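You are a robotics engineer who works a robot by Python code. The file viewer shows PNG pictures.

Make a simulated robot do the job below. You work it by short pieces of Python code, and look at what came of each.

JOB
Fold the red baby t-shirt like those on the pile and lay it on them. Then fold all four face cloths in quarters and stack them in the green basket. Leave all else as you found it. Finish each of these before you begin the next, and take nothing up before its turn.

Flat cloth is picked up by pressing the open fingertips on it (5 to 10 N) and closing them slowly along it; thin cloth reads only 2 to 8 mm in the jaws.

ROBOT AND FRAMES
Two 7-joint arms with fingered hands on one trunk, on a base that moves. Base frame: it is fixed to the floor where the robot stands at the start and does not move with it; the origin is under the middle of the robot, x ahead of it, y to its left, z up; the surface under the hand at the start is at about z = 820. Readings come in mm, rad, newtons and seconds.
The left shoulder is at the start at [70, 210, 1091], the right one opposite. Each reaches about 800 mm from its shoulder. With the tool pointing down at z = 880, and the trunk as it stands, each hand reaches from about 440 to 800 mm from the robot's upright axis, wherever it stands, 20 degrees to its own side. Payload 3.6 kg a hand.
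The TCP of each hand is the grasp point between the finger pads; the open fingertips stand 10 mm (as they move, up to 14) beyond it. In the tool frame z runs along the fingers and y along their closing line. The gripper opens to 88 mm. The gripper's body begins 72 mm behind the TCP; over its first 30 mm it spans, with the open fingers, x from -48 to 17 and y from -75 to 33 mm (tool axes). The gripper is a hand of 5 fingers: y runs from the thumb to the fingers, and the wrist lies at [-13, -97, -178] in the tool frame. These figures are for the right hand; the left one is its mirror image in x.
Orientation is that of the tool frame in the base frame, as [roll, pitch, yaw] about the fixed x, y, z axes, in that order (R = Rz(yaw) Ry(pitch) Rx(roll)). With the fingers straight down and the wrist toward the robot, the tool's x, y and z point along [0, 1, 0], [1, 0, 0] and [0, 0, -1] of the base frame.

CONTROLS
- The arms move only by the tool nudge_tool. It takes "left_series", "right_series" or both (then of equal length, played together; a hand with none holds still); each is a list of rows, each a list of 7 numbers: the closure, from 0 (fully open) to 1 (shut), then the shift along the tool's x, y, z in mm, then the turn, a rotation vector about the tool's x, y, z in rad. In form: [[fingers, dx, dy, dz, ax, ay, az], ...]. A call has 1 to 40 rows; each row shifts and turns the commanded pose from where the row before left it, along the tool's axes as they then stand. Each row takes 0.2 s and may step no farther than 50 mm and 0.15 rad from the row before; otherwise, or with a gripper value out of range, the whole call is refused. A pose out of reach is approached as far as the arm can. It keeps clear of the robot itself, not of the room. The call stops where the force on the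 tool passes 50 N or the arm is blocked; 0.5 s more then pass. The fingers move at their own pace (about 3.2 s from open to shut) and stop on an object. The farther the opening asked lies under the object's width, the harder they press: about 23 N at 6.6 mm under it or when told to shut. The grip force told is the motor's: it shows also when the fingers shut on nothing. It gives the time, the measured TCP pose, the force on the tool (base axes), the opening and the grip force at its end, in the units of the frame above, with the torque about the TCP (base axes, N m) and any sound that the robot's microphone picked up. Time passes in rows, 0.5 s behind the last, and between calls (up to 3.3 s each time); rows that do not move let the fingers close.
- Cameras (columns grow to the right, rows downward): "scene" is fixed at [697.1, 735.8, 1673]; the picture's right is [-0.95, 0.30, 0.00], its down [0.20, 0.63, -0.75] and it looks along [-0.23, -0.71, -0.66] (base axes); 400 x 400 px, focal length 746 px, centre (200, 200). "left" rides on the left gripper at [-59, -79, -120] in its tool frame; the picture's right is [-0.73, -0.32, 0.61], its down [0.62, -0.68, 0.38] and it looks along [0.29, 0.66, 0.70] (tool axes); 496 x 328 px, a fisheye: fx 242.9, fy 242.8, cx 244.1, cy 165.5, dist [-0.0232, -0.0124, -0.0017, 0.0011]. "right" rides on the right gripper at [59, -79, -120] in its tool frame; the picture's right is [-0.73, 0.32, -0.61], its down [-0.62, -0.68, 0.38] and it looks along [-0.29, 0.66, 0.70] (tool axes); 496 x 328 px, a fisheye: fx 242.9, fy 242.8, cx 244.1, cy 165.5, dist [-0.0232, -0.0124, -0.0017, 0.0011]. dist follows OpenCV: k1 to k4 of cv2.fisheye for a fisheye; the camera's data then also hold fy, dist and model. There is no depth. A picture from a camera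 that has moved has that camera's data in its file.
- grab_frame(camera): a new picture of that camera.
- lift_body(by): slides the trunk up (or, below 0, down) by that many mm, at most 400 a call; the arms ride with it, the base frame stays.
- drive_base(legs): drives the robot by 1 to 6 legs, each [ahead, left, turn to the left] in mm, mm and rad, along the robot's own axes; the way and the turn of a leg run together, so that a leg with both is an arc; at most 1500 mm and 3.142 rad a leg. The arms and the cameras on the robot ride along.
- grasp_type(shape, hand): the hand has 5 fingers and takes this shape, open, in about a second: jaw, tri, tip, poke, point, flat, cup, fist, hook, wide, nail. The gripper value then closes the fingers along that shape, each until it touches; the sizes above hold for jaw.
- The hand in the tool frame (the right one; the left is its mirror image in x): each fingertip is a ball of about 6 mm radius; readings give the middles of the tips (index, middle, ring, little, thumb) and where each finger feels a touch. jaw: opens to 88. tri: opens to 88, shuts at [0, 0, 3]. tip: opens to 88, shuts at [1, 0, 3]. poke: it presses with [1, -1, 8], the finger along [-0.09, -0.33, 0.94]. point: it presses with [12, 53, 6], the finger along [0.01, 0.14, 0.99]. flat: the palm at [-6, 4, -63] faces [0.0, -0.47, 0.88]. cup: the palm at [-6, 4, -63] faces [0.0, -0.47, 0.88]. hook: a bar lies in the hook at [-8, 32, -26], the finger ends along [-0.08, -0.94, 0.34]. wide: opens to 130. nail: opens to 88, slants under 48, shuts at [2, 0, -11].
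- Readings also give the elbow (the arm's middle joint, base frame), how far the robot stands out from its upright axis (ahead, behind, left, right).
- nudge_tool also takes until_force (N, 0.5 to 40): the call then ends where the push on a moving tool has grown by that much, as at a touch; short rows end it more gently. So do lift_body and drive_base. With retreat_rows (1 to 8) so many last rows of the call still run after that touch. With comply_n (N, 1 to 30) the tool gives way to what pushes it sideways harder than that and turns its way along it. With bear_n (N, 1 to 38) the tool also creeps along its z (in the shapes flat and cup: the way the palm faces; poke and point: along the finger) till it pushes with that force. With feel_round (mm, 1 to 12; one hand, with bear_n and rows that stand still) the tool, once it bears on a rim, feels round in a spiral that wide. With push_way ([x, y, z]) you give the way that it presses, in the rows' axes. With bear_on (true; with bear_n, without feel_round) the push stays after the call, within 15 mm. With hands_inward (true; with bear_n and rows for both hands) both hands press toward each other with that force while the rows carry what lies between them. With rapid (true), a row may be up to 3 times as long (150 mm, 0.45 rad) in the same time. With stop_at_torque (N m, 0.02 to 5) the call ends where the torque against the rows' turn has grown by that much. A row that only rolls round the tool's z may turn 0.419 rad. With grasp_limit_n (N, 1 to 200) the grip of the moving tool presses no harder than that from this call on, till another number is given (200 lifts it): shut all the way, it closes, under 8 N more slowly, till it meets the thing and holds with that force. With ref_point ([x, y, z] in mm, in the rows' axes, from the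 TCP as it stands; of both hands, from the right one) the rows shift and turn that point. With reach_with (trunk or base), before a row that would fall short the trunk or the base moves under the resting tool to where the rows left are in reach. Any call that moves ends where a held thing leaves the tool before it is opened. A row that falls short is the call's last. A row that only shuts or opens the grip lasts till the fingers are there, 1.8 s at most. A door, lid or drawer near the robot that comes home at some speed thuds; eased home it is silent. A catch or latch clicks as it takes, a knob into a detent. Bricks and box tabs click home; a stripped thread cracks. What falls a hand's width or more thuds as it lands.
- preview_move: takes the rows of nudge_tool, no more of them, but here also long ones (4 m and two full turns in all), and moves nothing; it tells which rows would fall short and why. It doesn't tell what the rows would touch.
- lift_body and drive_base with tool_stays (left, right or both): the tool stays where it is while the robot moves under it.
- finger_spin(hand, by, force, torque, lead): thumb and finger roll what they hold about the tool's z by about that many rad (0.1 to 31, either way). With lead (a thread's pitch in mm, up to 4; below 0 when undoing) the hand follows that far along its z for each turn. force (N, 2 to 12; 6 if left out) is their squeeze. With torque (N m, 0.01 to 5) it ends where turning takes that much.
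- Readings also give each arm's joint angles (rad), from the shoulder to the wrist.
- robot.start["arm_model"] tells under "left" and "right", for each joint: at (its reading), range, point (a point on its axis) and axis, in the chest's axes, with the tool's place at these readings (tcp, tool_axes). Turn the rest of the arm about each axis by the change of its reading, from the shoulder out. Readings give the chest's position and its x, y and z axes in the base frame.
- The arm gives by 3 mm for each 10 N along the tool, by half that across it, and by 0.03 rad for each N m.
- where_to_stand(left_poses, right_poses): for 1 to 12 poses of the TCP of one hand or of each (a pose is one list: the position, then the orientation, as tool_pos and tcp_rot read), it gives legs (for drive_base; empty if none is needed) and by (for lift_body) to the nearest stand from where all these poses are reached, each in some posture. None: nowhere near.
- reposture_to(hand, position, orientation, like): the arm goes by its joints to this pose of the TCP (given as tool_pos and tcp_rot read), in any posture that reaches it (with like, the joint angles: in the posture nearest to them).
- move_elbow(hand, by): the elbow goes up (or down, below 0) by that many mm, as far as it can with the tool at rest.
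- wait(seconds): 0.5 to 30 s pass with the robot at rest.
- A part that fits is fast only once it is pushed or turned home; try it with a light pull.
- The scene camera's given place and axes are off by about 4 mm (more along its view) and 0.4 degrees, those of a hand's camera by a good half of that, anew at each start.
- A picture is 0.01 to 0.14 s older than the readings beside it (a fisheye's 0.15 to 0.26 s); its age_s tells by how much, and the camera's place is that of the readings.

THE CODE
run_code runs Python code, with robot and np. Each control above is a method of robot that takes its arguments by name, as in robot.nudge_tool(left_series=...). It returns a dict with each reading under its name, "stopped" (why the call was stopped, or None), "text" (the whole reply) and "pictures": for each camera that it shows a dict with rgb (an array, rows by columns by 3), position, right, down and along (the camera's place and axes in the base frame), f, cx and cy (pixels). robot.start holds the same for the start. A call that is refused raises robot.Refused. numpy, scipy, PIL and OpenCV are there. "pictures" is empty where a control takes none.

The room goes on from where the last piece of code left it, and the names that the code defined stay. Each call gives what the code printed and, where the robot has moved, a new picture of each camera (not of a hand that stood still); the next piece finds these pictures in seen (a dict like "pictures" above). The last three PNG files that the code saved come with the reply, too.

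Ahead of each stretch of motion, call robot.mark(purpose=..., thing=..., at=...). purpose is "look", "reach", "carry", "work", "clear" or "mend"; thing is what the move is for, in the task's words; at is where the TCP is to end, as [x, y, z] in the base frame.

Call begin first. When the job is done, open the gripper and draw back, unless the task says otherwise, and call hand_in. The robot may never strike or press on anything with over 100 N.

Request:
begin()

```text
The code runs in /workdir/runs/start0.
t: 0.0
left_tool_pos: [516.5, 237.5, 995.3]
left_tcp_rot: [-3.14, -0.002, 1.574]
left_contact_force: [0.0, 0.0, 0.0]
left_torque: [0.0, 0.0, 0.0]
left_finger_gap: 87.7
left_grip_force: 0.0
left_shape: jaw
left_fingertips: [[-4.3, 48.7, 1.3], [8.7, 49.6, 3.0], [23.1, 49.6, 0.7], [35.7, 48.1, -15.9], [-0.2, -50.3, 1.2]]
left_joint angles: [2.133, 1.07, -1.962, 2.056, 1.302, -1.187, 1.049]
left_elbow: [221.0, 466.0, 1173.0]
right_tool_pos: [535.5, -248.8, 959.5]
right_tcp_rot: [-3.14, 0.0, 1.571]
right_contact_force: [0.0, 0.0, 0.0]
right_torque: [0.0, 0.0, 0.0]
right_finger_gap: 87.7
right_grip_force: 0.1
right_shape: jaw
right_fingertips: [[6.2, 49.7, 2.3], [-9.3, 50.2, 3.1], [-22.9, 50.0, 0.2], [-36.5, 47.8, -16.1], [-0.1, -50.2, 0.9]]
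right_joint angles: [1.841, 1.096, -1.742, 1.998, 1.182, -1.196, 0.993]
right_elbow: [231.0, -470.0, 1131.0]
trunk travel left (down, up): [-627.0, 313.0]
robot x, y, heading: [-0.4, 1.2, -0.004]
stands out: [600.0, 270.0, 540.0, 540.0]
chest position: [2.8, 0.0, 1091.0]
chest axes: [[1.0, 0.0, -0.0026], [0.0, 1.0, 0.0], [0.0026, 0.0, 1.0]]
at 0 s; pictures: scene, right, left
```

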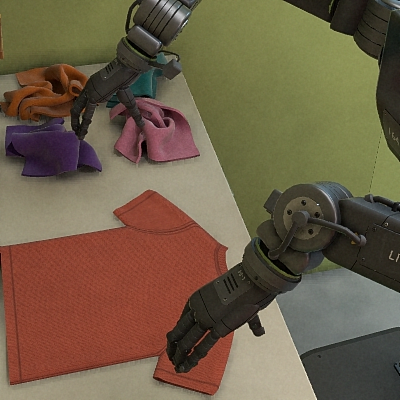

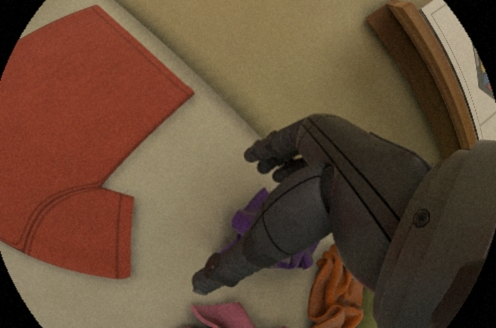

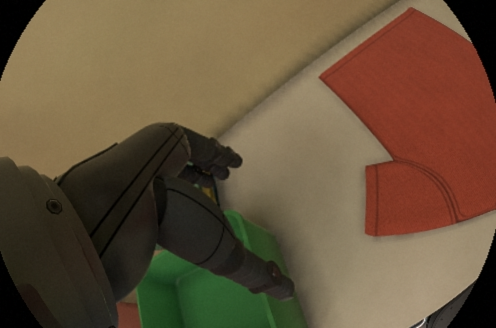

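```python
import numpy as np, cv2, os
from PIL import Image
print(robot.start.keys())
for k,v in robot.start['pictures'].items():
    print(k,{a:(b if a!='rgb' else b.shape) for a,b in v.items()})
print(robot.start['arm_model'])
print([m for m in dir(robot) if not m.startswith('_')])
for k,v in robot.start['pictures'].items():
    Image.fromarray(v['rgb']).resize((v['rgb'].shape[1]*3,v['rgb'].shape[0]*3),Image.LANCZOS).save(f'{k}_big.png')
print(os.getcwd(), os.listdir('.'))
```

```text
dict_keys(['stopped', 'text', 't', 'left_tool_pos', 'left_tcp_rot', 'left_contact_force', 'left_torque', 'left_finger_gap', 'left_grip_force', 'left_shape', 'left_fingertips', 'left_joint angles', 'left_elbow', 'right_tool_pos', 'right_tcp_rot', 'right_contact_force', 'right_torque', 'right_finger_gap', 'right_grip_force', 'right_shape', 'right_fingertips', 'right_joint angles', 'right_elbow', 'trunk travel left (down, up)', 'robot x, y, heading', 'stands out', 'chest position', 'chest axes', 'pictures', 'arm_model'])
scene {'position': array([ 697.1,  735.8, 1673. ]), 'right': array([-0.953 ,  0.3029,  0.    ]), 'down': array([ 0.2014,  0.6337, -0.7469]), 'along': array([-0.2262, -0.7118, -0.6649]), 'f': 746.4, 'cx': 200.0, 'cy': 200.0, 'age_s': 0.014, 'rgb': (400, 400, 3)}
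right {'position': array([ 456.1, -189.8, 1079.8]), 'right': array([ 0.3235, -0.7258,  0.6071]), 'down': array([-0.6803, -0.6243, -0.3839]), 'along': array([ 0.6577, -0.2888, -0.6957]), 'f': 242.9, 'cx': 244.1, 'cy': 165.5, 'fy': 242.8, 'dist': array([-0.0232, -0.0124, -0.0017,  0.0011]), 'model': 'fisheye', 'age_s': 0.242, 'rgb': (328, 496, 3)}
left {'position': array([ 438.3,  177.5, 1116.4]), 'right': array([-0.3203, -0.7258, -0.6086]), 'down': array([-0.6844,  0.6216, -0.3812]), 'along': array([ 0.655 ,  0.2945, -0.6959]), 'f': 242.9, 'cx': 244.1, 'cy': 165.5, 'fy': 242.8, 'dist': array([-0.0232, -0.0124, -0.0017,  0.0011]), 'model': 'fisheye', 'age_s': 0.232, 'rgb': (328, 496, 3)}
{'left': {'at': [2.13332, 1.06989, -1.96175, 2.05582, 1.30271, -1.187, 1.04859], 'range': [[-1.15192, 2.96706], [-0.40143, 2.56563], [-2.56563, 2.56563], [0.03491, 2.51327], [-2.86234, 2.86234], [-1.41372, 1.41372], [-3.00197, 3.00197]], 'point': [[67.2, 142.4, 0.3], [67.2, 210.3, 0.3], [104.5, 291.0, 24.0], [217.5, 466.5, 82.5], [295.6, 408.3, 88.7], [413.9, 249.5, 84.7], [447.1, 249.7, 40.9]], 'axis': [[0.0, -1.0, 0.0], [-0.5356, 0.0, 0.8445], [-0.4056, -0.8771, -0.2572], [0.2129, 0.183, -0.9598], [-0.5973, 0.8018, 0.0204], [-0.6892, -0.5001, -0.5242], [-0.6039, -0.0032, 0.797]], 'slides': [False, False, False, False, False, False, False], 'tcp': [511.3, 237.5, -92.9], 'tool_axes': [[-0.0031, 1.0, 0.0017], [1.0, 0.0031, 0.0026], [0.0026, 0.0017, -1.0]]}, 'right': {'at': [1.84167, 1.09624, -1.74149, 1.99927, 1.18229, -1.1952, 0.99257], 'range': [[-1.15192, 2.96706], [-0.40143, 2.56563], [-2.56563, 2.56563], [0.03491, 2.51327], [-2.86234, 2.86234], [-1.41372, 1.41372], [-3.00197, 3.00197]], 'point': [[67.2, -142.3, 0.3], [67.2, -210.3, 0.3], [107.7, -292.1, 11.7], [228.0, -470.0, 40.3], [308.8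, -415.5, 45.9], [432.9, -261.2, 48.9], [466.2, -261.3, 5.1]], 'axis': [[0.0, -1.0, 0.0], [0.27, 0.0, -0.9629], [0.4399, -0.8895, 0.1234], [-0.1206, 0.0776, 0.9897], [0.6267, 0.7791, 0.0152], [0.6668, -0.5463, 0.5068], [0.605, -0.0003, -0.7963]], 'slides': [False, False, False, False, False, False, False], 'tcp': [530.5, -248.7, -128.5], 'tool_axes': [[-0.0001, 1.0, -0.0004], [1.0, 0.0001, 0.0039], [0.0039, -0.0004, -1.0]]}}
['Refused', 'start']
/workdir/runs/start0 ['now.json', '.link', '.new', 'left_big.png', '.mark', '.shown', 'printed.txt', 'scene_big.png', 'pics', 'right_big.png']
at 0 s; pictures: scene_big.png, right_big.png, left_big.png
```

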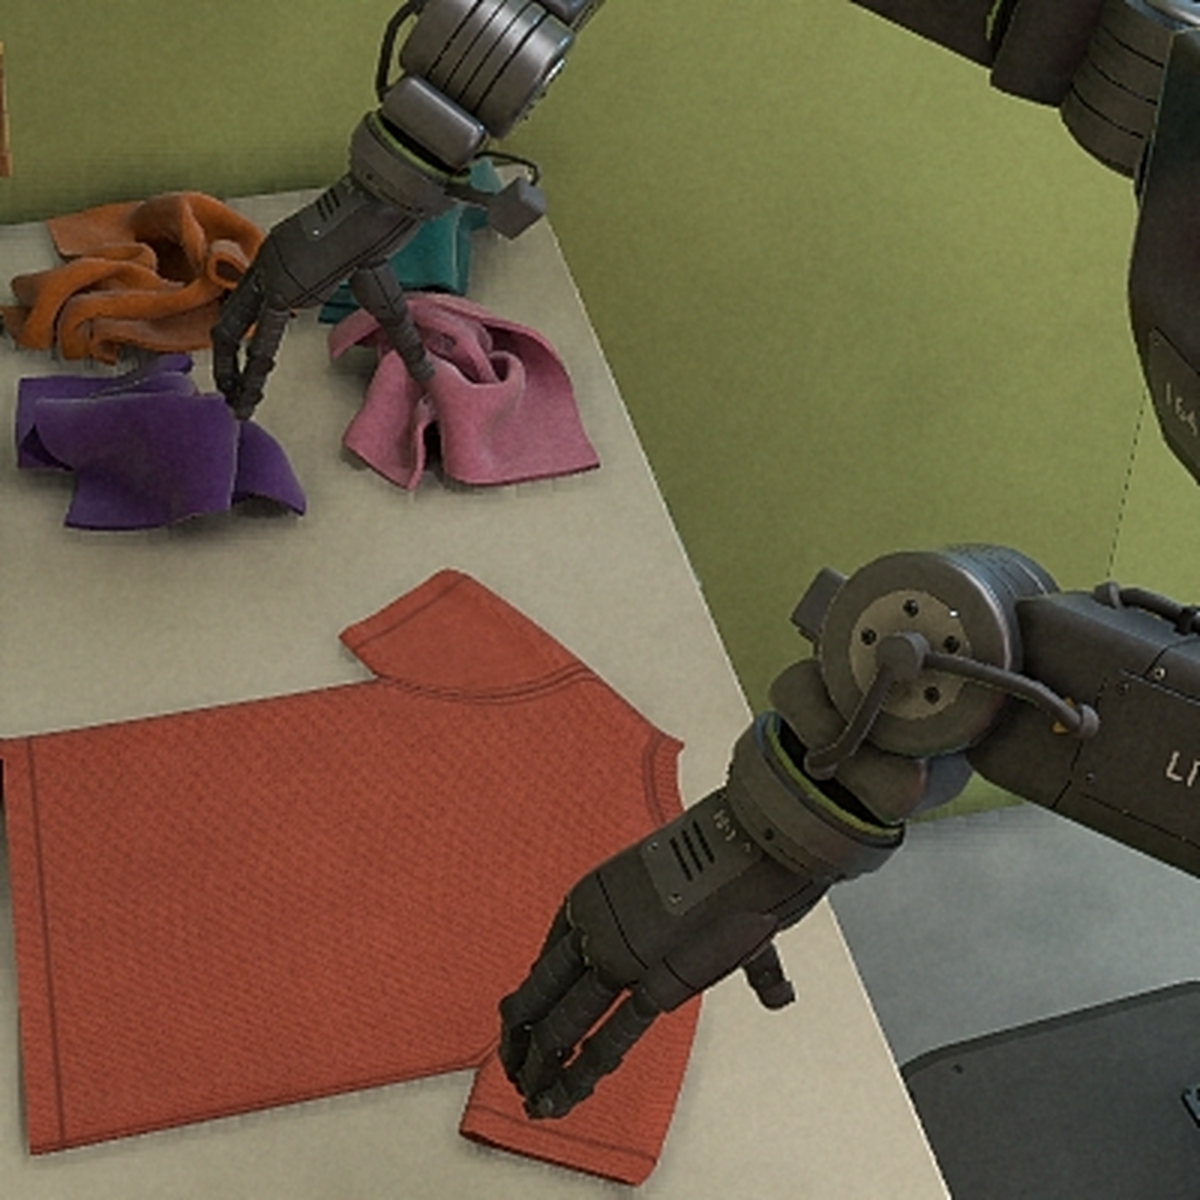

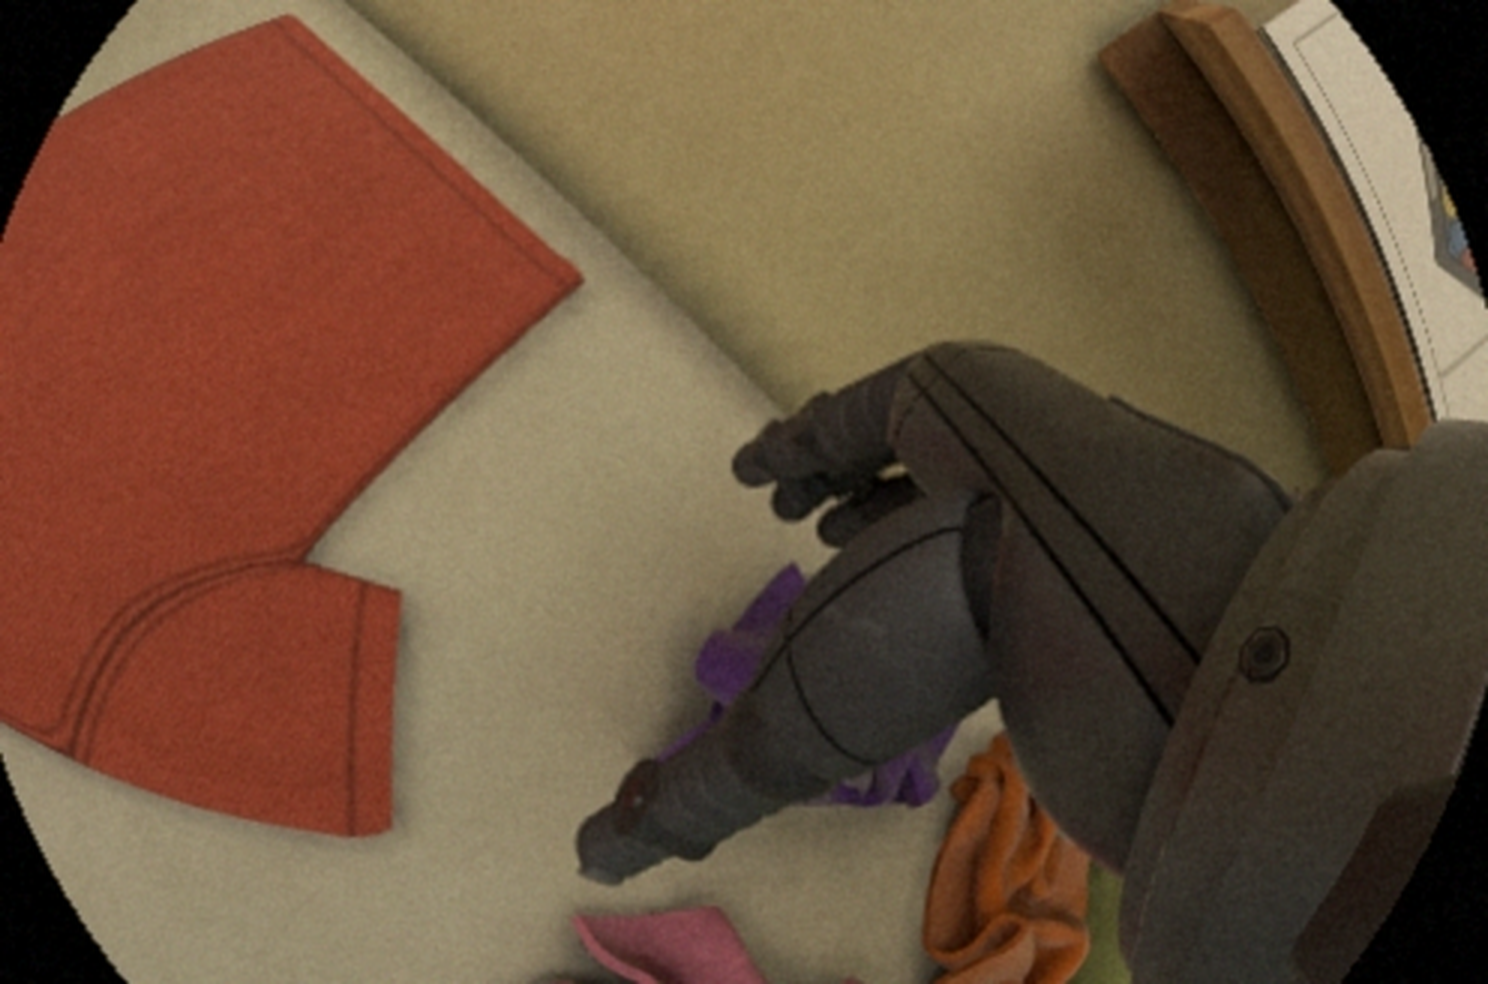

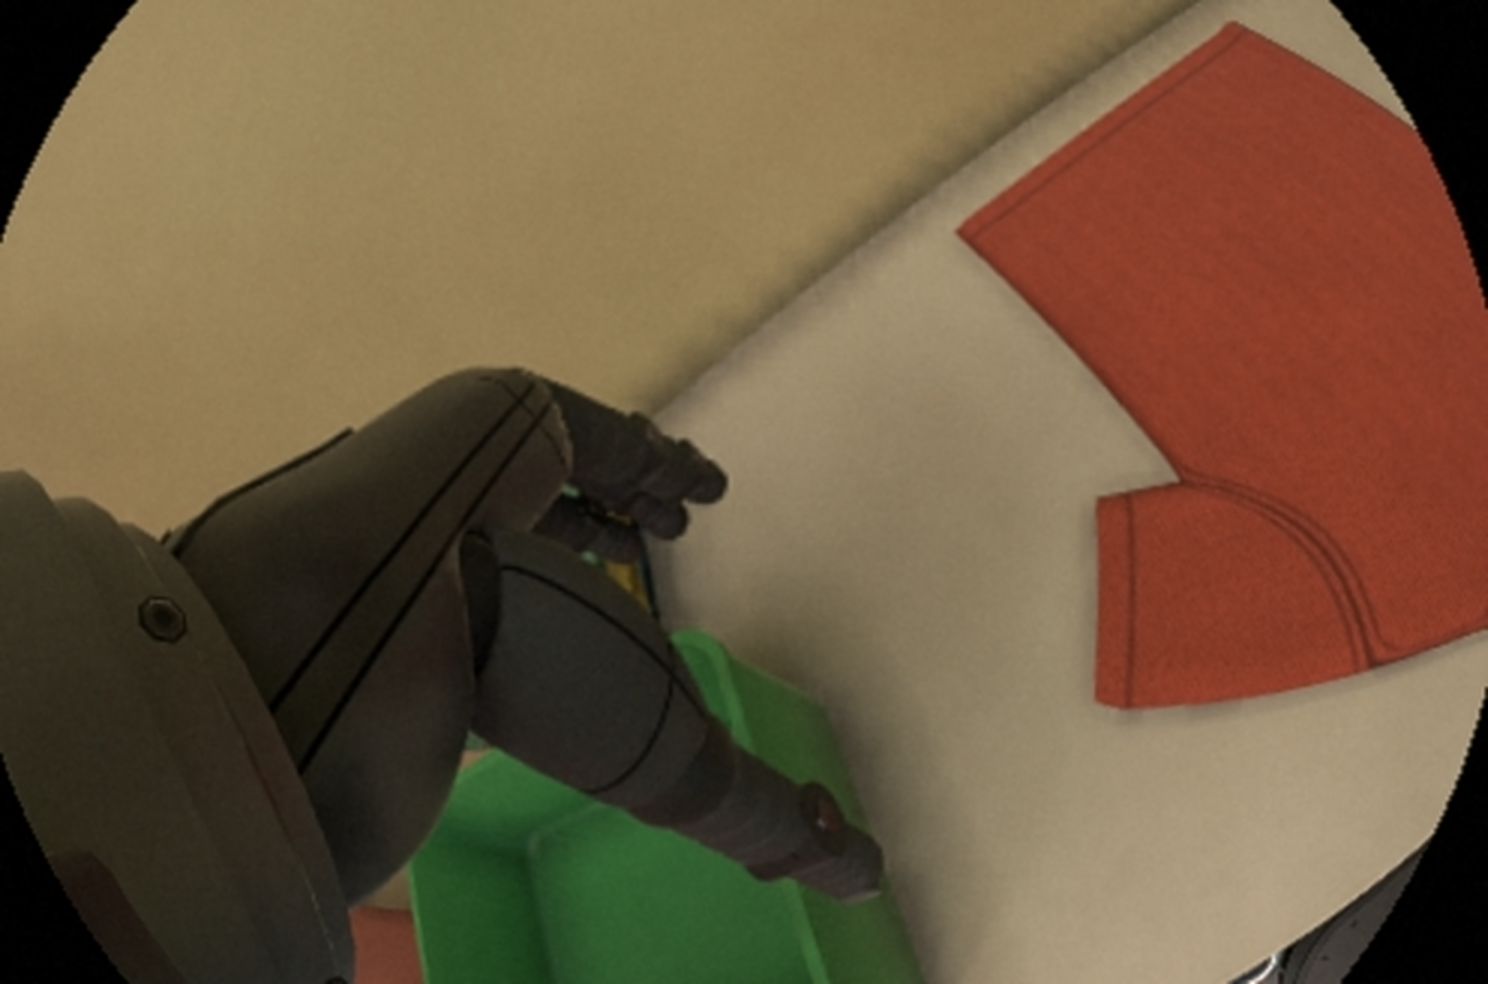

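```python
from scipy.spatial.transform import Rotation as Rot
from PIL import ImageDraw
def proj(c,P):
    P=np.asarray(P,float); d=P-c['position']
    x=d@c['right']; y=d@c['down']; z=d@c['along']
    if 'dist' in c:
        r=np.hypot(x,y); th=np.arctan2(r,z); k=c['dist']
        td=th*(1+k[0]*th**2+k[1]*th**4+k[2]*th**6+k[3]*th**8)
        s=td/np.maximum(r,1e-9)
        u=c['f']*x*s+c['cx']; v=c['fy']*y*s+c['cy']
        bad=th>1.35
    else:
        u=c['f']*x/z+c['cx']; v=c['f']*y/z+c['cy']; bad=z<=0
    u=np.where(bad,-1e3,u); v=np.where(bad,-1e3,v)
    return np.stack([u,v],-1)
def ray(c,u,v):
    a=(u-c['cx'])/c['f']; b=(v-c['cy'])/c.get('fy',c['f'])
    if 'dist' in c:
        td=np.hypot(a,b); th=td; k=c['dist']
        for i in range(30):
            th=td/(1+k[0]*th**2+k[1]*th**4+k[2]*th**6+k[3]*th**8)
        s=np.sin(th)/max(td,1e-9); d=a*s*c['right']+b*s*c['down']+np.cos(th)*c['along']
    else:
        d=a*c['right']+b*c['down']+c['along']
    return d/np.linalg.norm(d)
def hit(c,u,v,z=820):
    d=ray(c,u,v); return c['position']+d*(z-c['position'][2])/d[2]
def tri(obs):
    A=np.zeros((3,3)); b=np.zeros(3)
    for c,u,v in obs:
        d=ray(c,u,v); M=np.eye(3)-np.outer(d,d); A+=M; b+=M@c['position']
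    p=np.linalg.solve(A,b)
    return p,[round(float(np.linalg.norm(np.cross(p-c['position'],ray(c,u,v)))),1) for c,u,v in obs]
def top(c,xr=(300,900),yr=(-700,700),z=820,s=1.0,grid=50,pts=None):
    # picture: up = +x, left = +y
    H=int((xr[1]-xr[0])*s); W=int((yr[1]-yr[0])*s)
    X=xr[1]-(np.arange(H)+.5)/s; Y=yr[1]-(np.arange(W)+.5)/s
    P=np.stack([np.repeat(X[:,None],W,1),np.repeat(Y[None],H,0),np.full((H,W),z,float)],-1)
    uv=proj(c,P).astype(np.float32)
    im=cv2.remap(c['rgb'],uv[...,0],uv[...,1],cv2.INTER_CUBIC)
    im=Image.fromarray(im)
    if grid:
        d=ImageDraw.Draw(im,'RGBA')
        for x in range(int(np.ceil(xr[0]/grid))*grid,int(xr[1])+1,grid):
            r=(xr[1]-x)*s; d.line([0,r,W,r],fill=(255,255,255,60)); d.text((2,r),str(x),fill=(255,255,0))
        for y in range(int(np.ceil(yr[0]/grid))*grid,int(yr[1])+1,grid):
            r=(yr[1]-y)*s; d.line([r,0,r,H],fill=(255,255,255,60)); d.text((r+1,2),str(y),fill=(255,255,0))
    if pts is not None:
        d=ImageDraw.Draw(im)
        for p in pts:
            u=(yr[1]-p[1])*s; v=(xr[1]-p[0])*s
            d.ellipse([u-3,v-3,u+3,v+3],outline=(0,255,255))
    return im
P0=robot.start['pictures']
for k in P0: top(P0[k],xr=(250,900),yr=(-750,750)).save(f'top_{k}.png')
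```

```text
at 0 s; pictures: top_scene.png, top_right.png, top_left.png
```

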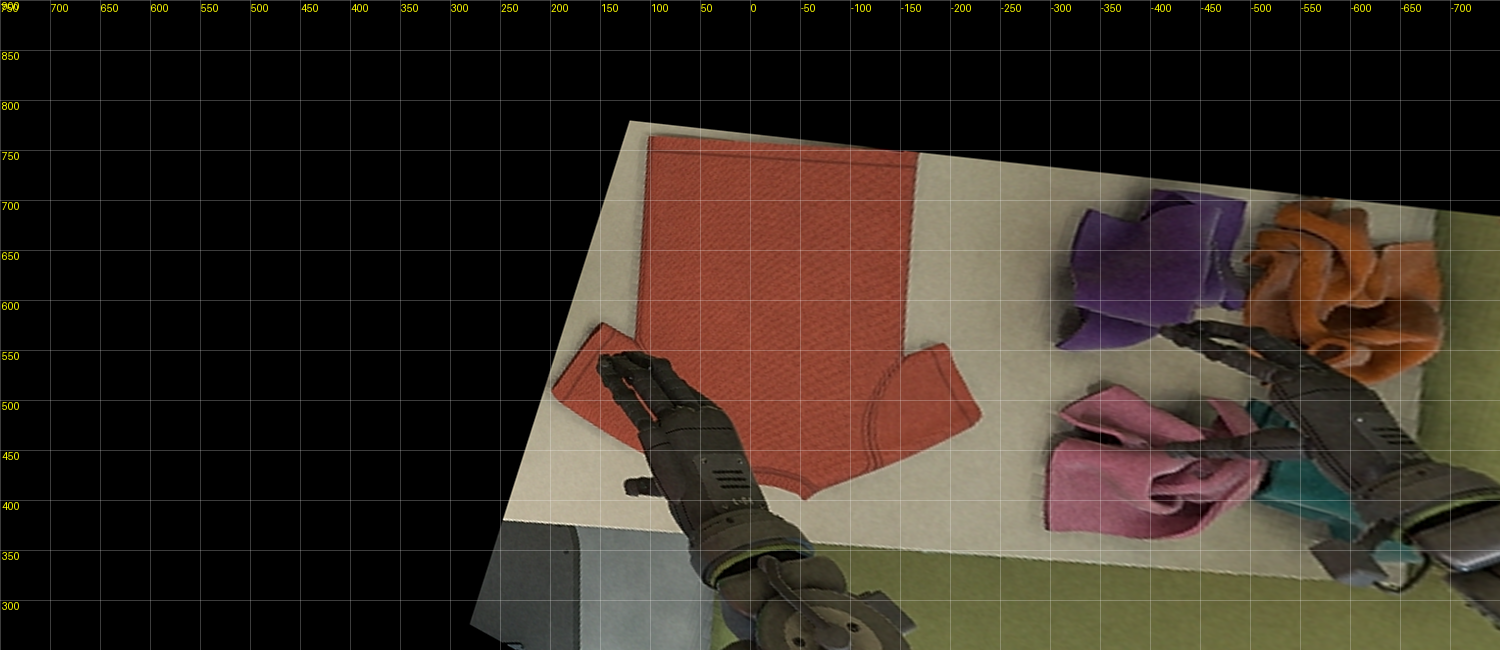

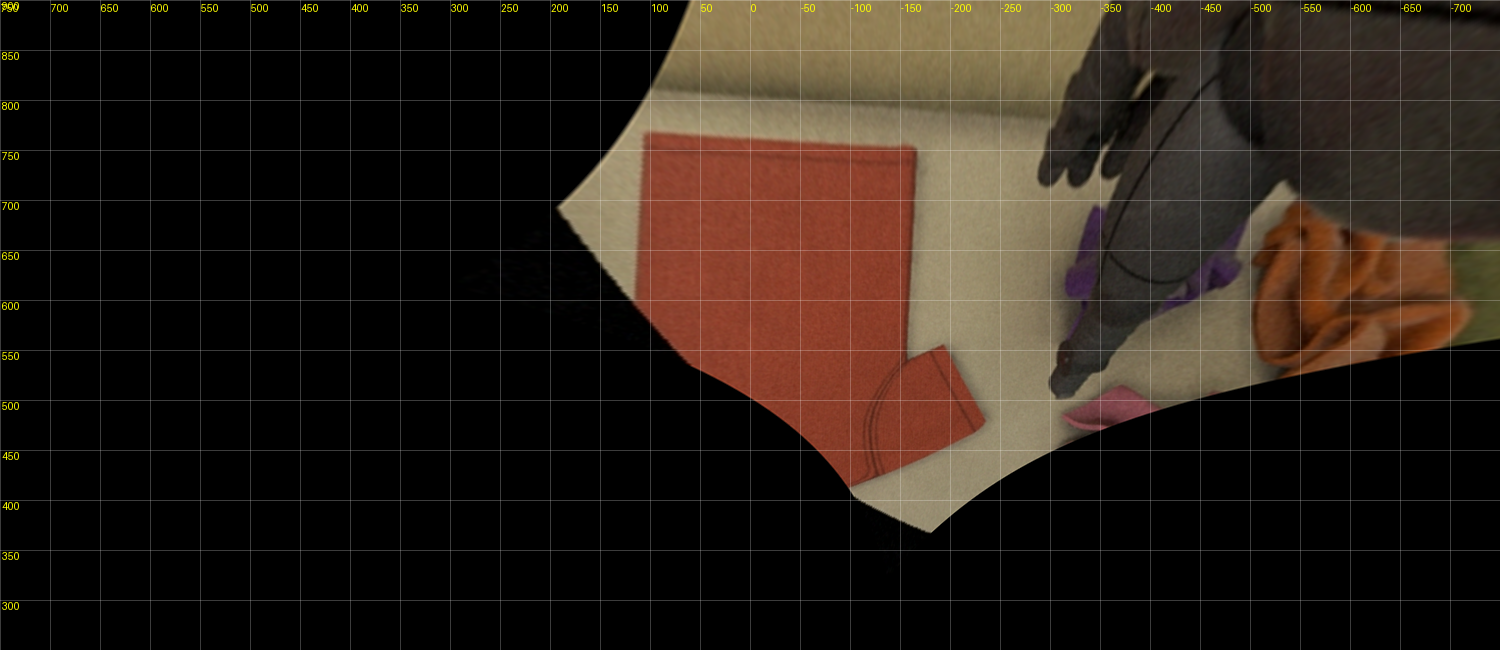

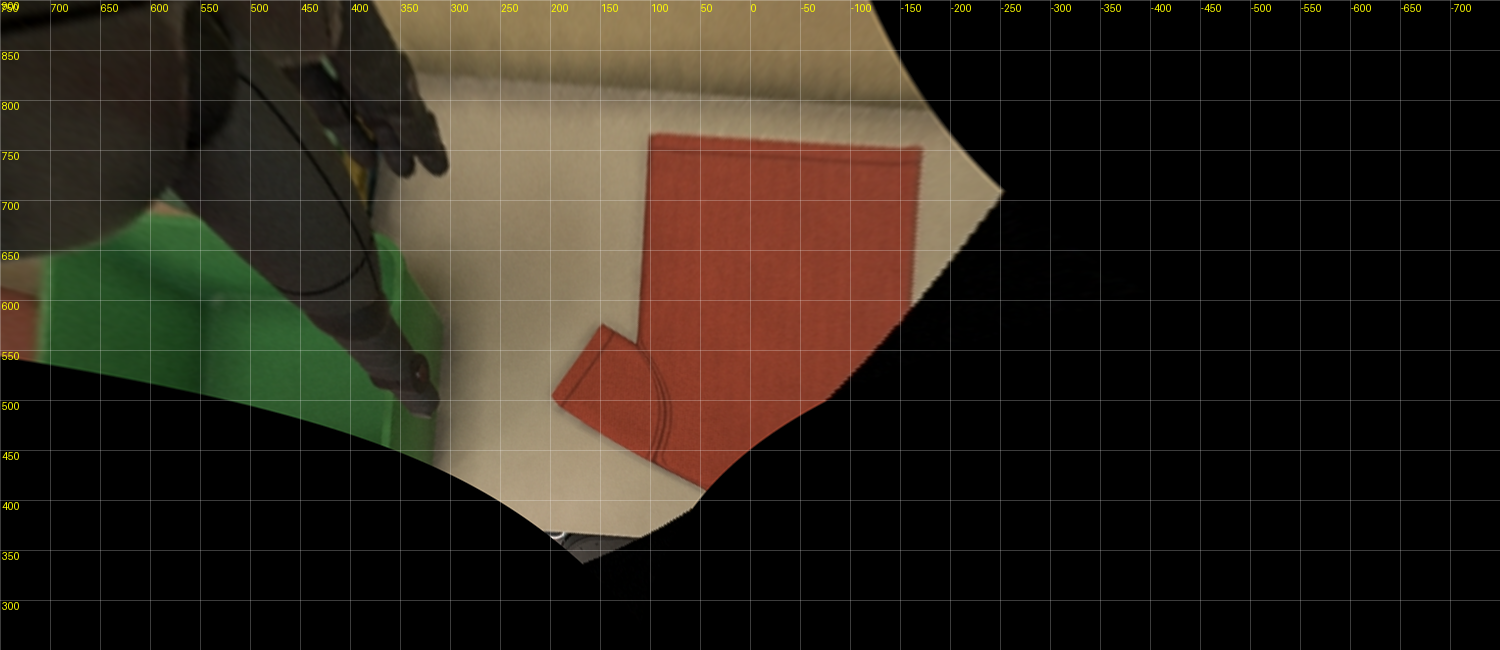

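```python
im=Image.fromarray(P0['left']['rgb']).crop((90,130,330,328)); im=im.resize((im.width*6,im.height*6),Image.BICUBIC)
a=np.array(im).astype(float); a=(255*(a/255)**0.7).clip(0,255).astype(np.uint8); Image.fromarray(a).save('crop.png')
print(os.listdir('pics'))
```

```text
['001_scene.png', '001_right.png', '000_scene.png', '000_left.json', '001_right.json', '000_left.png', '000_scene.json', '000_right.png', '001_left.png', '001_left.json', '001_scene.json', '000_right.json']
at 0 s; pictures: crop.png
```

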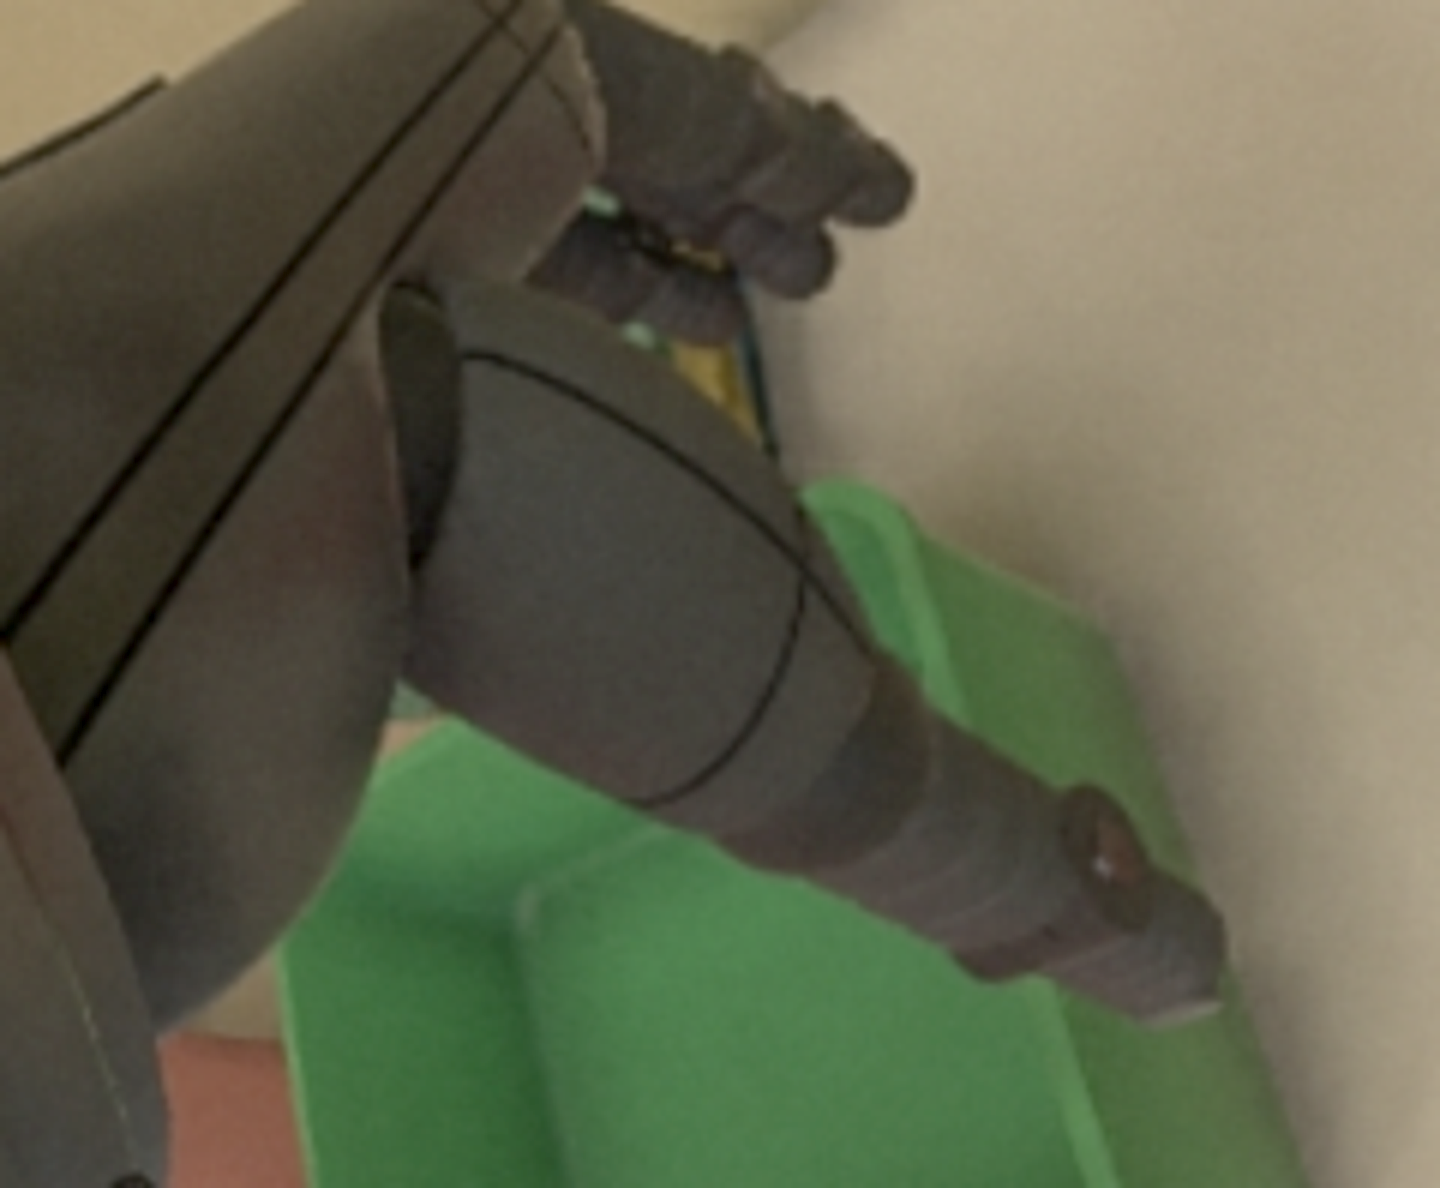

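```python
import time
from scipy.spatial.transform import Slerp
S={'r':robot.start}
GR={'left':0.0,'right':0.0}
R0=np.array([[0,1,0],[1,0,0],[0,0,-1]],float).T
def Rz(a): return Rot.from_euler('z',a,degrees=True).as_matrix()
def Rax(ax,a):
    ax=np.array(ax,float); return Rot.from_rotvec(ax/np.linalg.norm(ax)*np.radians(a)).as_matrix()
def ori(yaw=0,pitch=0,roll=0):
    # yaw about base z; pitch>0: fingers lean forward (tool z toward tool +y); roll about the closing line
    return Rz(yaw)@Rax([0,1,0],-pitch)@Rax([1,0,0],roll)@R0
def pose(h):
    r=S['r']; return np.array(r[h+'_tool_pos'],float), Rot.from_euler('xyz',r[h+'_tcp_rot']).as_matrix()
def upd(r):
    if 'left_tool_pos' in r or 'right_tool_pos' in r:
        d=dict(S['r']); d.update(r); S['r']=d
    return r
def rows_from(h,poses,start=None):
    p,R=start if start is not None else pose(h); out=[]
    for q,Q,g in poses:
        d=R.T@(np.array(q,float)-p); a=Rot.from_matrix(R.T@Q).as_rotvec()
        out.append([float(np.clip(g,0,1))]+[float(v) for v in d]+[float(v) for v in a]); p=np.array(q,float); R=Q
    return out
def dense(h,wps,start=None,smooth=True):
    # wps: list of (pos,R or None,grip or None); returns a dense path with rounded corners
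    p,R=start if start is not None else pose(h); g=GR[h]
    ps=[p];Rs=[R];gs=[g]
    for w in wps:
        ps.append(np.array(w[0],float)); Rs.append(w[1] if len(w)>1 and w[1] is not None else Rs[-1]); gs.append(w[2] if len(w)>2 and w[2] is not None else gs[-1])
    return np.array(ps),Rs,np.array(gs)
def plan(wl=None,wr=None,step=35,astep=0.12,ease=True,n=None,starts=None):
    W={h:w for h,w in (('left',wl),('right',wr)) if w is not None}
    D={h:dense(h,w,(starts or {}).get(h)) for h,w in W.items()}
    K=len(next(iter(W.values()))); assert all(len(w)==K for w in W.values())
    cost=np.zeros(K)
    for h,(ps,Rs,gs) in D.items():
        for i in range(K):
            cost[i]=max(cost[i],np.linalg.norm(ps[i+1]-ps[i])/step,Rot.from_matrix(Rs[i].T@Rs[i+1]).magnitude()/astep,1e-3)
    T=np.r_[0,np.cumsum(cost)]
    N=n or int(np.ceil(T[-1]))+(1 if ease and T[-1]>2 else 0)
    w=np.ones(N)
    if ease and N>2: w[0]=.55; w[-1]=.45
    ts=np.cumsum(w)/w.sum()*T[-1]; ts[-1]=T[-1]
    out={}
    for h,(ps,Rs,gs) in D.items():
        sl=Slerp(T,Rot.from_matrix(np.array(Rs)))
        out[h]=[(np.array([np.interp(t,T,ps[:,j]) for j in range(3)]),sl(min(t,T[-1])).as_matrix(),float(np.interp(t,T,gs))) for t in ts]
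    return out
def rep(r=None,hs=('left','right')):
    r=r or S['r']
    print('t',r.get('t'),'stopped:',r.get('stopped'))
    for h in hs:
        if h+'_tool_pos' in r:
            print(' ',h,r[h+'_tool_pos'],np.round(r[h+'_tcp_rot'],2),'F',r[h+'_contact_force'],'gap',r[h+'_finger_gap'],'grip',r[h+'_grip_force'])
    known=set(robot.start.keys())
    ex=[l for l in r.get('text','').split('\n') if l.split(':')[0] not in known and l.strip()]
    if ex: print('  ',' | '.join(ex))
def run(pl,**kw):
    rows={h+'_series':rows_from(h,p) for h,p in pl.items()}
    N=len(next(iter(rows.values())))
    for i in range(0,N,40):
        r=upd(robot.nudge_tool(**{k:v[i:i+40] for k,v in rows.items()},**kw))
        if r['stopped']: break
    for h,p in pl.items(): GR[h]=p[-1][2]
    rep(r,tuple(pl.keys())); return r
def go(wl=None,wr=None,step=35,astep=0.12,ease=True,n=None,**kw):
    return run(plan(wl,wr,step,astep,ease,n),**kw)
def prev(wl=None,wr=None,step=45,astep=0.14,starts=None):
    pl=plan(wl,wr,step,astep,False)
    r=robot.preview_move(**{h+'_series':rows_from(h,p)[:40] for h,p in pl.items()})
    print(len(next(iter(pl.values()))),'rows:',r['text']); return r
def big(c,name,s=3,gam=0.8):
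    a=(255*(c['rgb']/255.)**gam).astype(np.uint8)
    Image.fromarray(a).resize((int(a.shape[1]*s),int(a.shape[0]*s)),Image.BICUBIC).save(name)
prev(wl=[([590,470,1040],ori(30))])
```

```text
6 rows: every row is in reach
left fingertips at the last pose, as now bent (base frame): [[634.0, 490.0, 1039.0], [628.0, 503.0, 1038.0], [621.0, 515.0, 1041.0], [613.0, 525.0, 1057.0], [546.0, 445.0, 1040.0]]
at 0 s; pictures: scene
```

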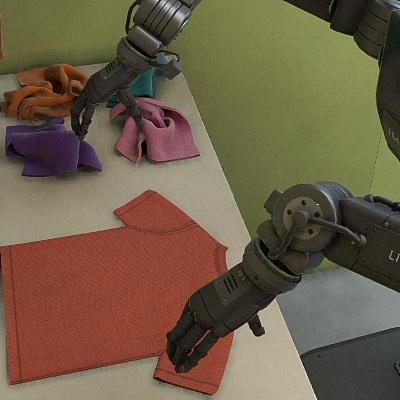

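```python
robot.mark(purpose='look',thing='pile of folded t-shirts',at=[590,530,1050])
r=go(wl=[([545,360,1040],ori(13)),([590,530,1050],ori(30))],step=45)
L1=robot.grab_frame(camera='left')['pictures']['left']
big(L1,'l.png')
top(L1,xr=(350,900),yr=(150,750),z=850,s=2).save('t.png')
```

```text
t 2.9 stopped: None
  left [589.6, 530.2, 1050.5] [-3.14 -0.    2.09] F [0.2, -0.6, 0.7] gap 87.7 grip 0.1
   left joints allow a turn about the tool's z of: [1.047, -0.873]
at 3 s; pictures: scene, left, l.png, t.png
```

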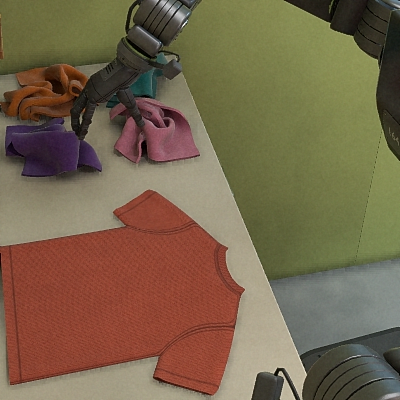

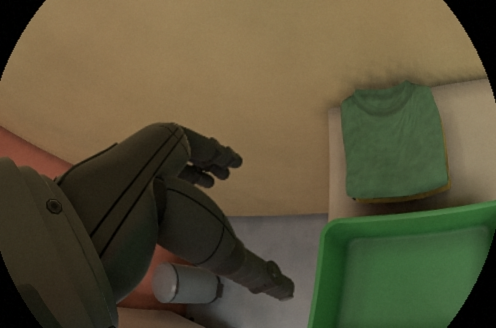

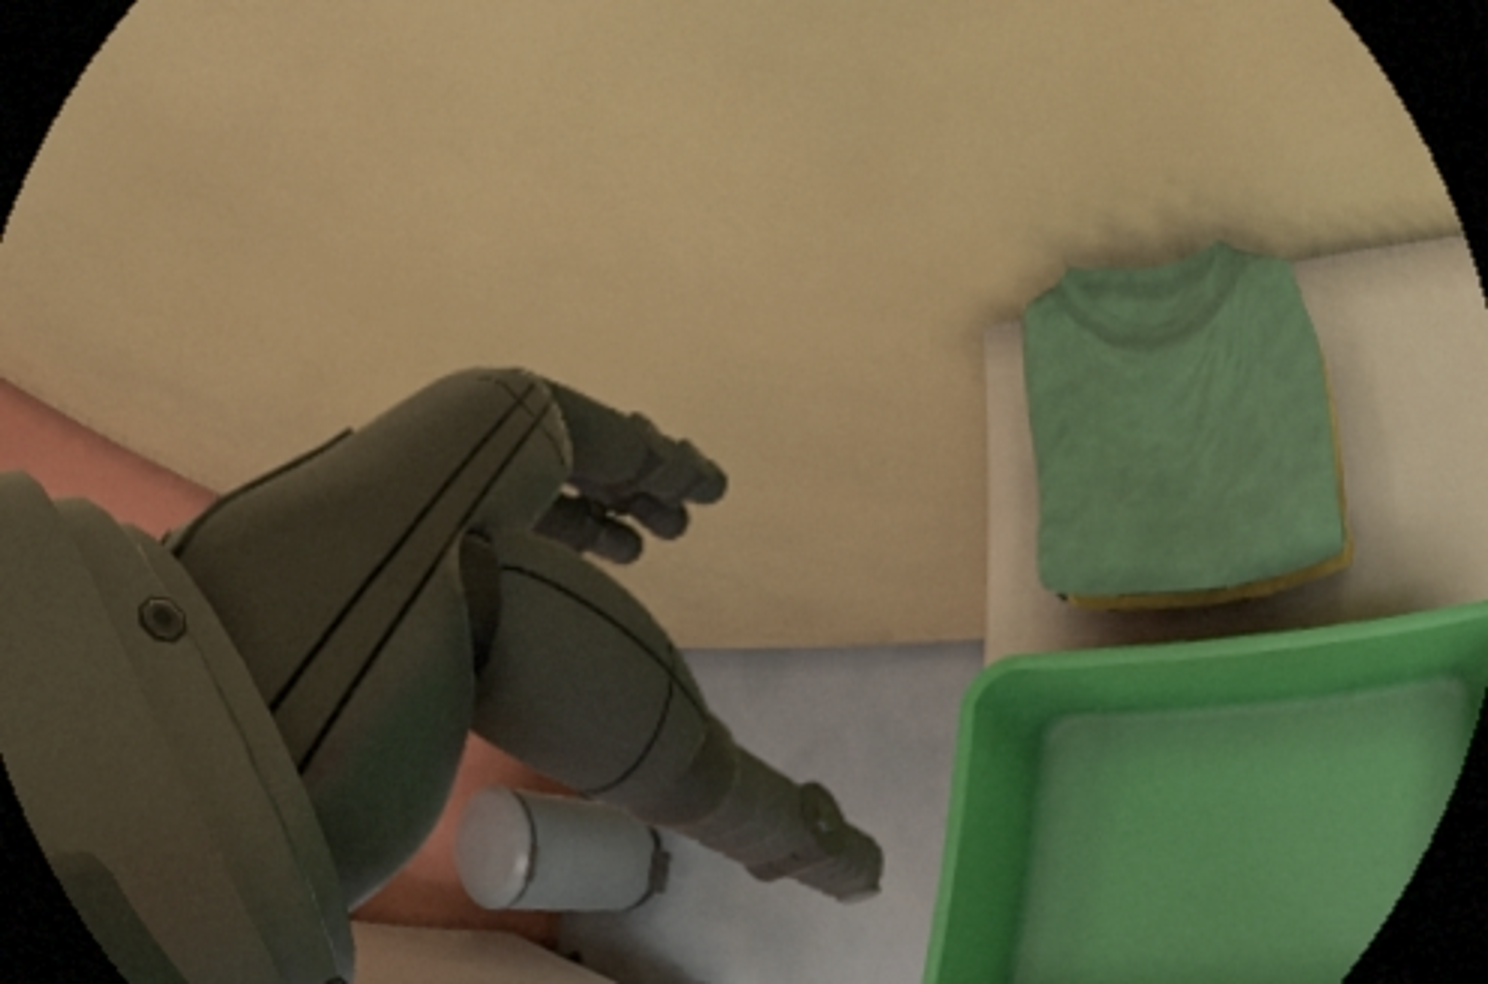

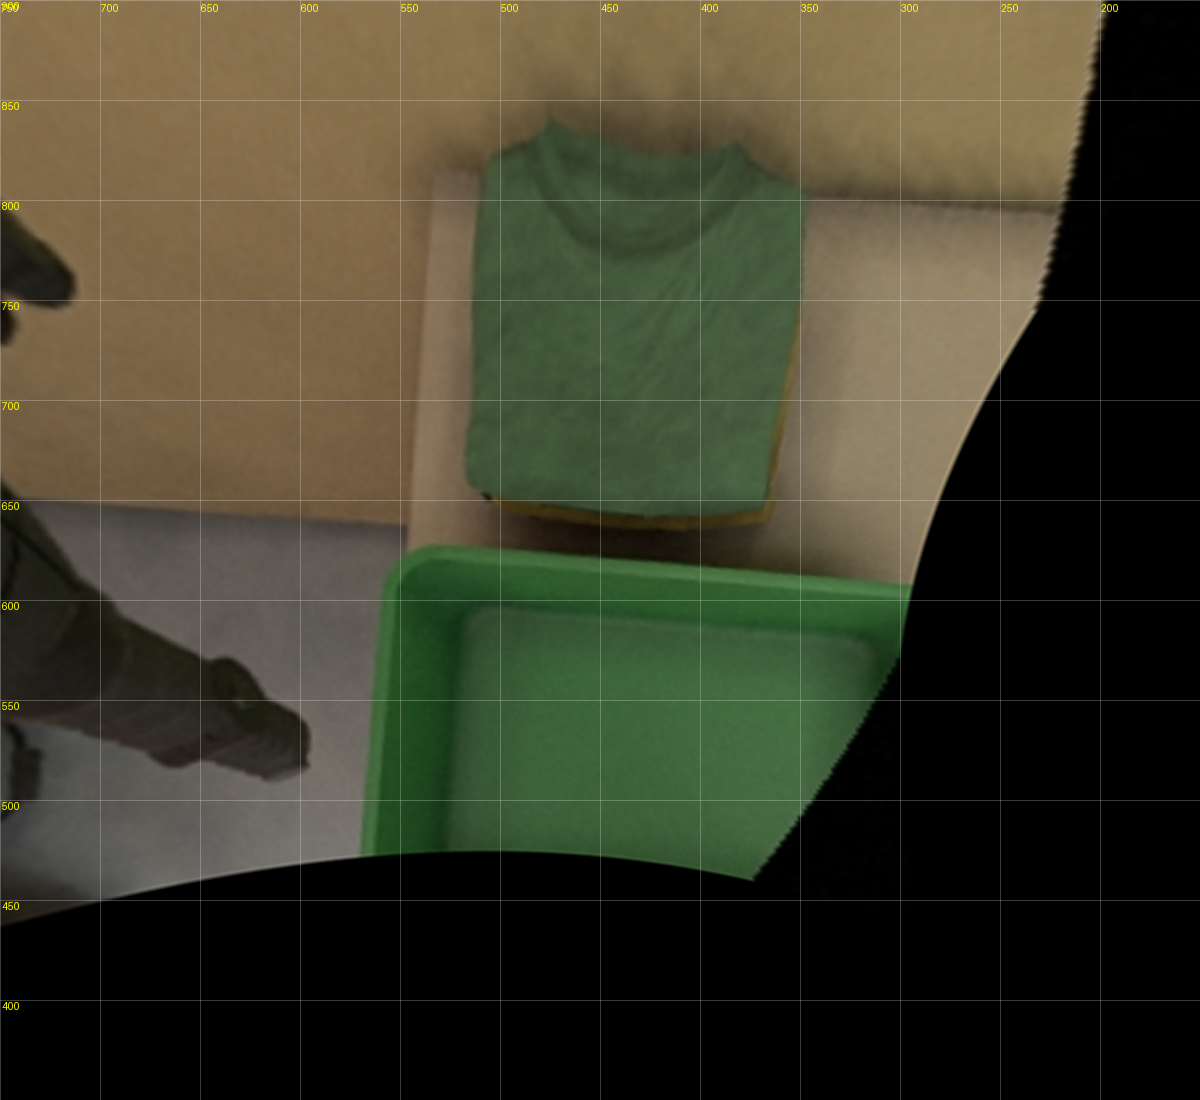

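```python
def grab(cam,n=1):
    cs=[robot.grab_frame(camera=cam)['pictures'][cam] for i in range(n)]
    c=dict(cs[-1]); c['rgb']=np.mean([x['rgb'] for x in cs],0).round().astype(np.uint8); return c
SC=grab('scene',4)
top(SC,xr=(350,800),yr=(-260,240),z=822,s=2.5).save('a.png')
L1=grab('left',4)
im=Image.fromarray((255*(L1['rgb']/255.)**0.7).astype(np.uint8)).crop((320,65,470,225)); im.resize((im.width*8,im.height*8),Image.BICUBIC).save('b.png')
print(S['r']['t'])
```

```text
2.9
at 3 s; pictures: a.png, b.png
```

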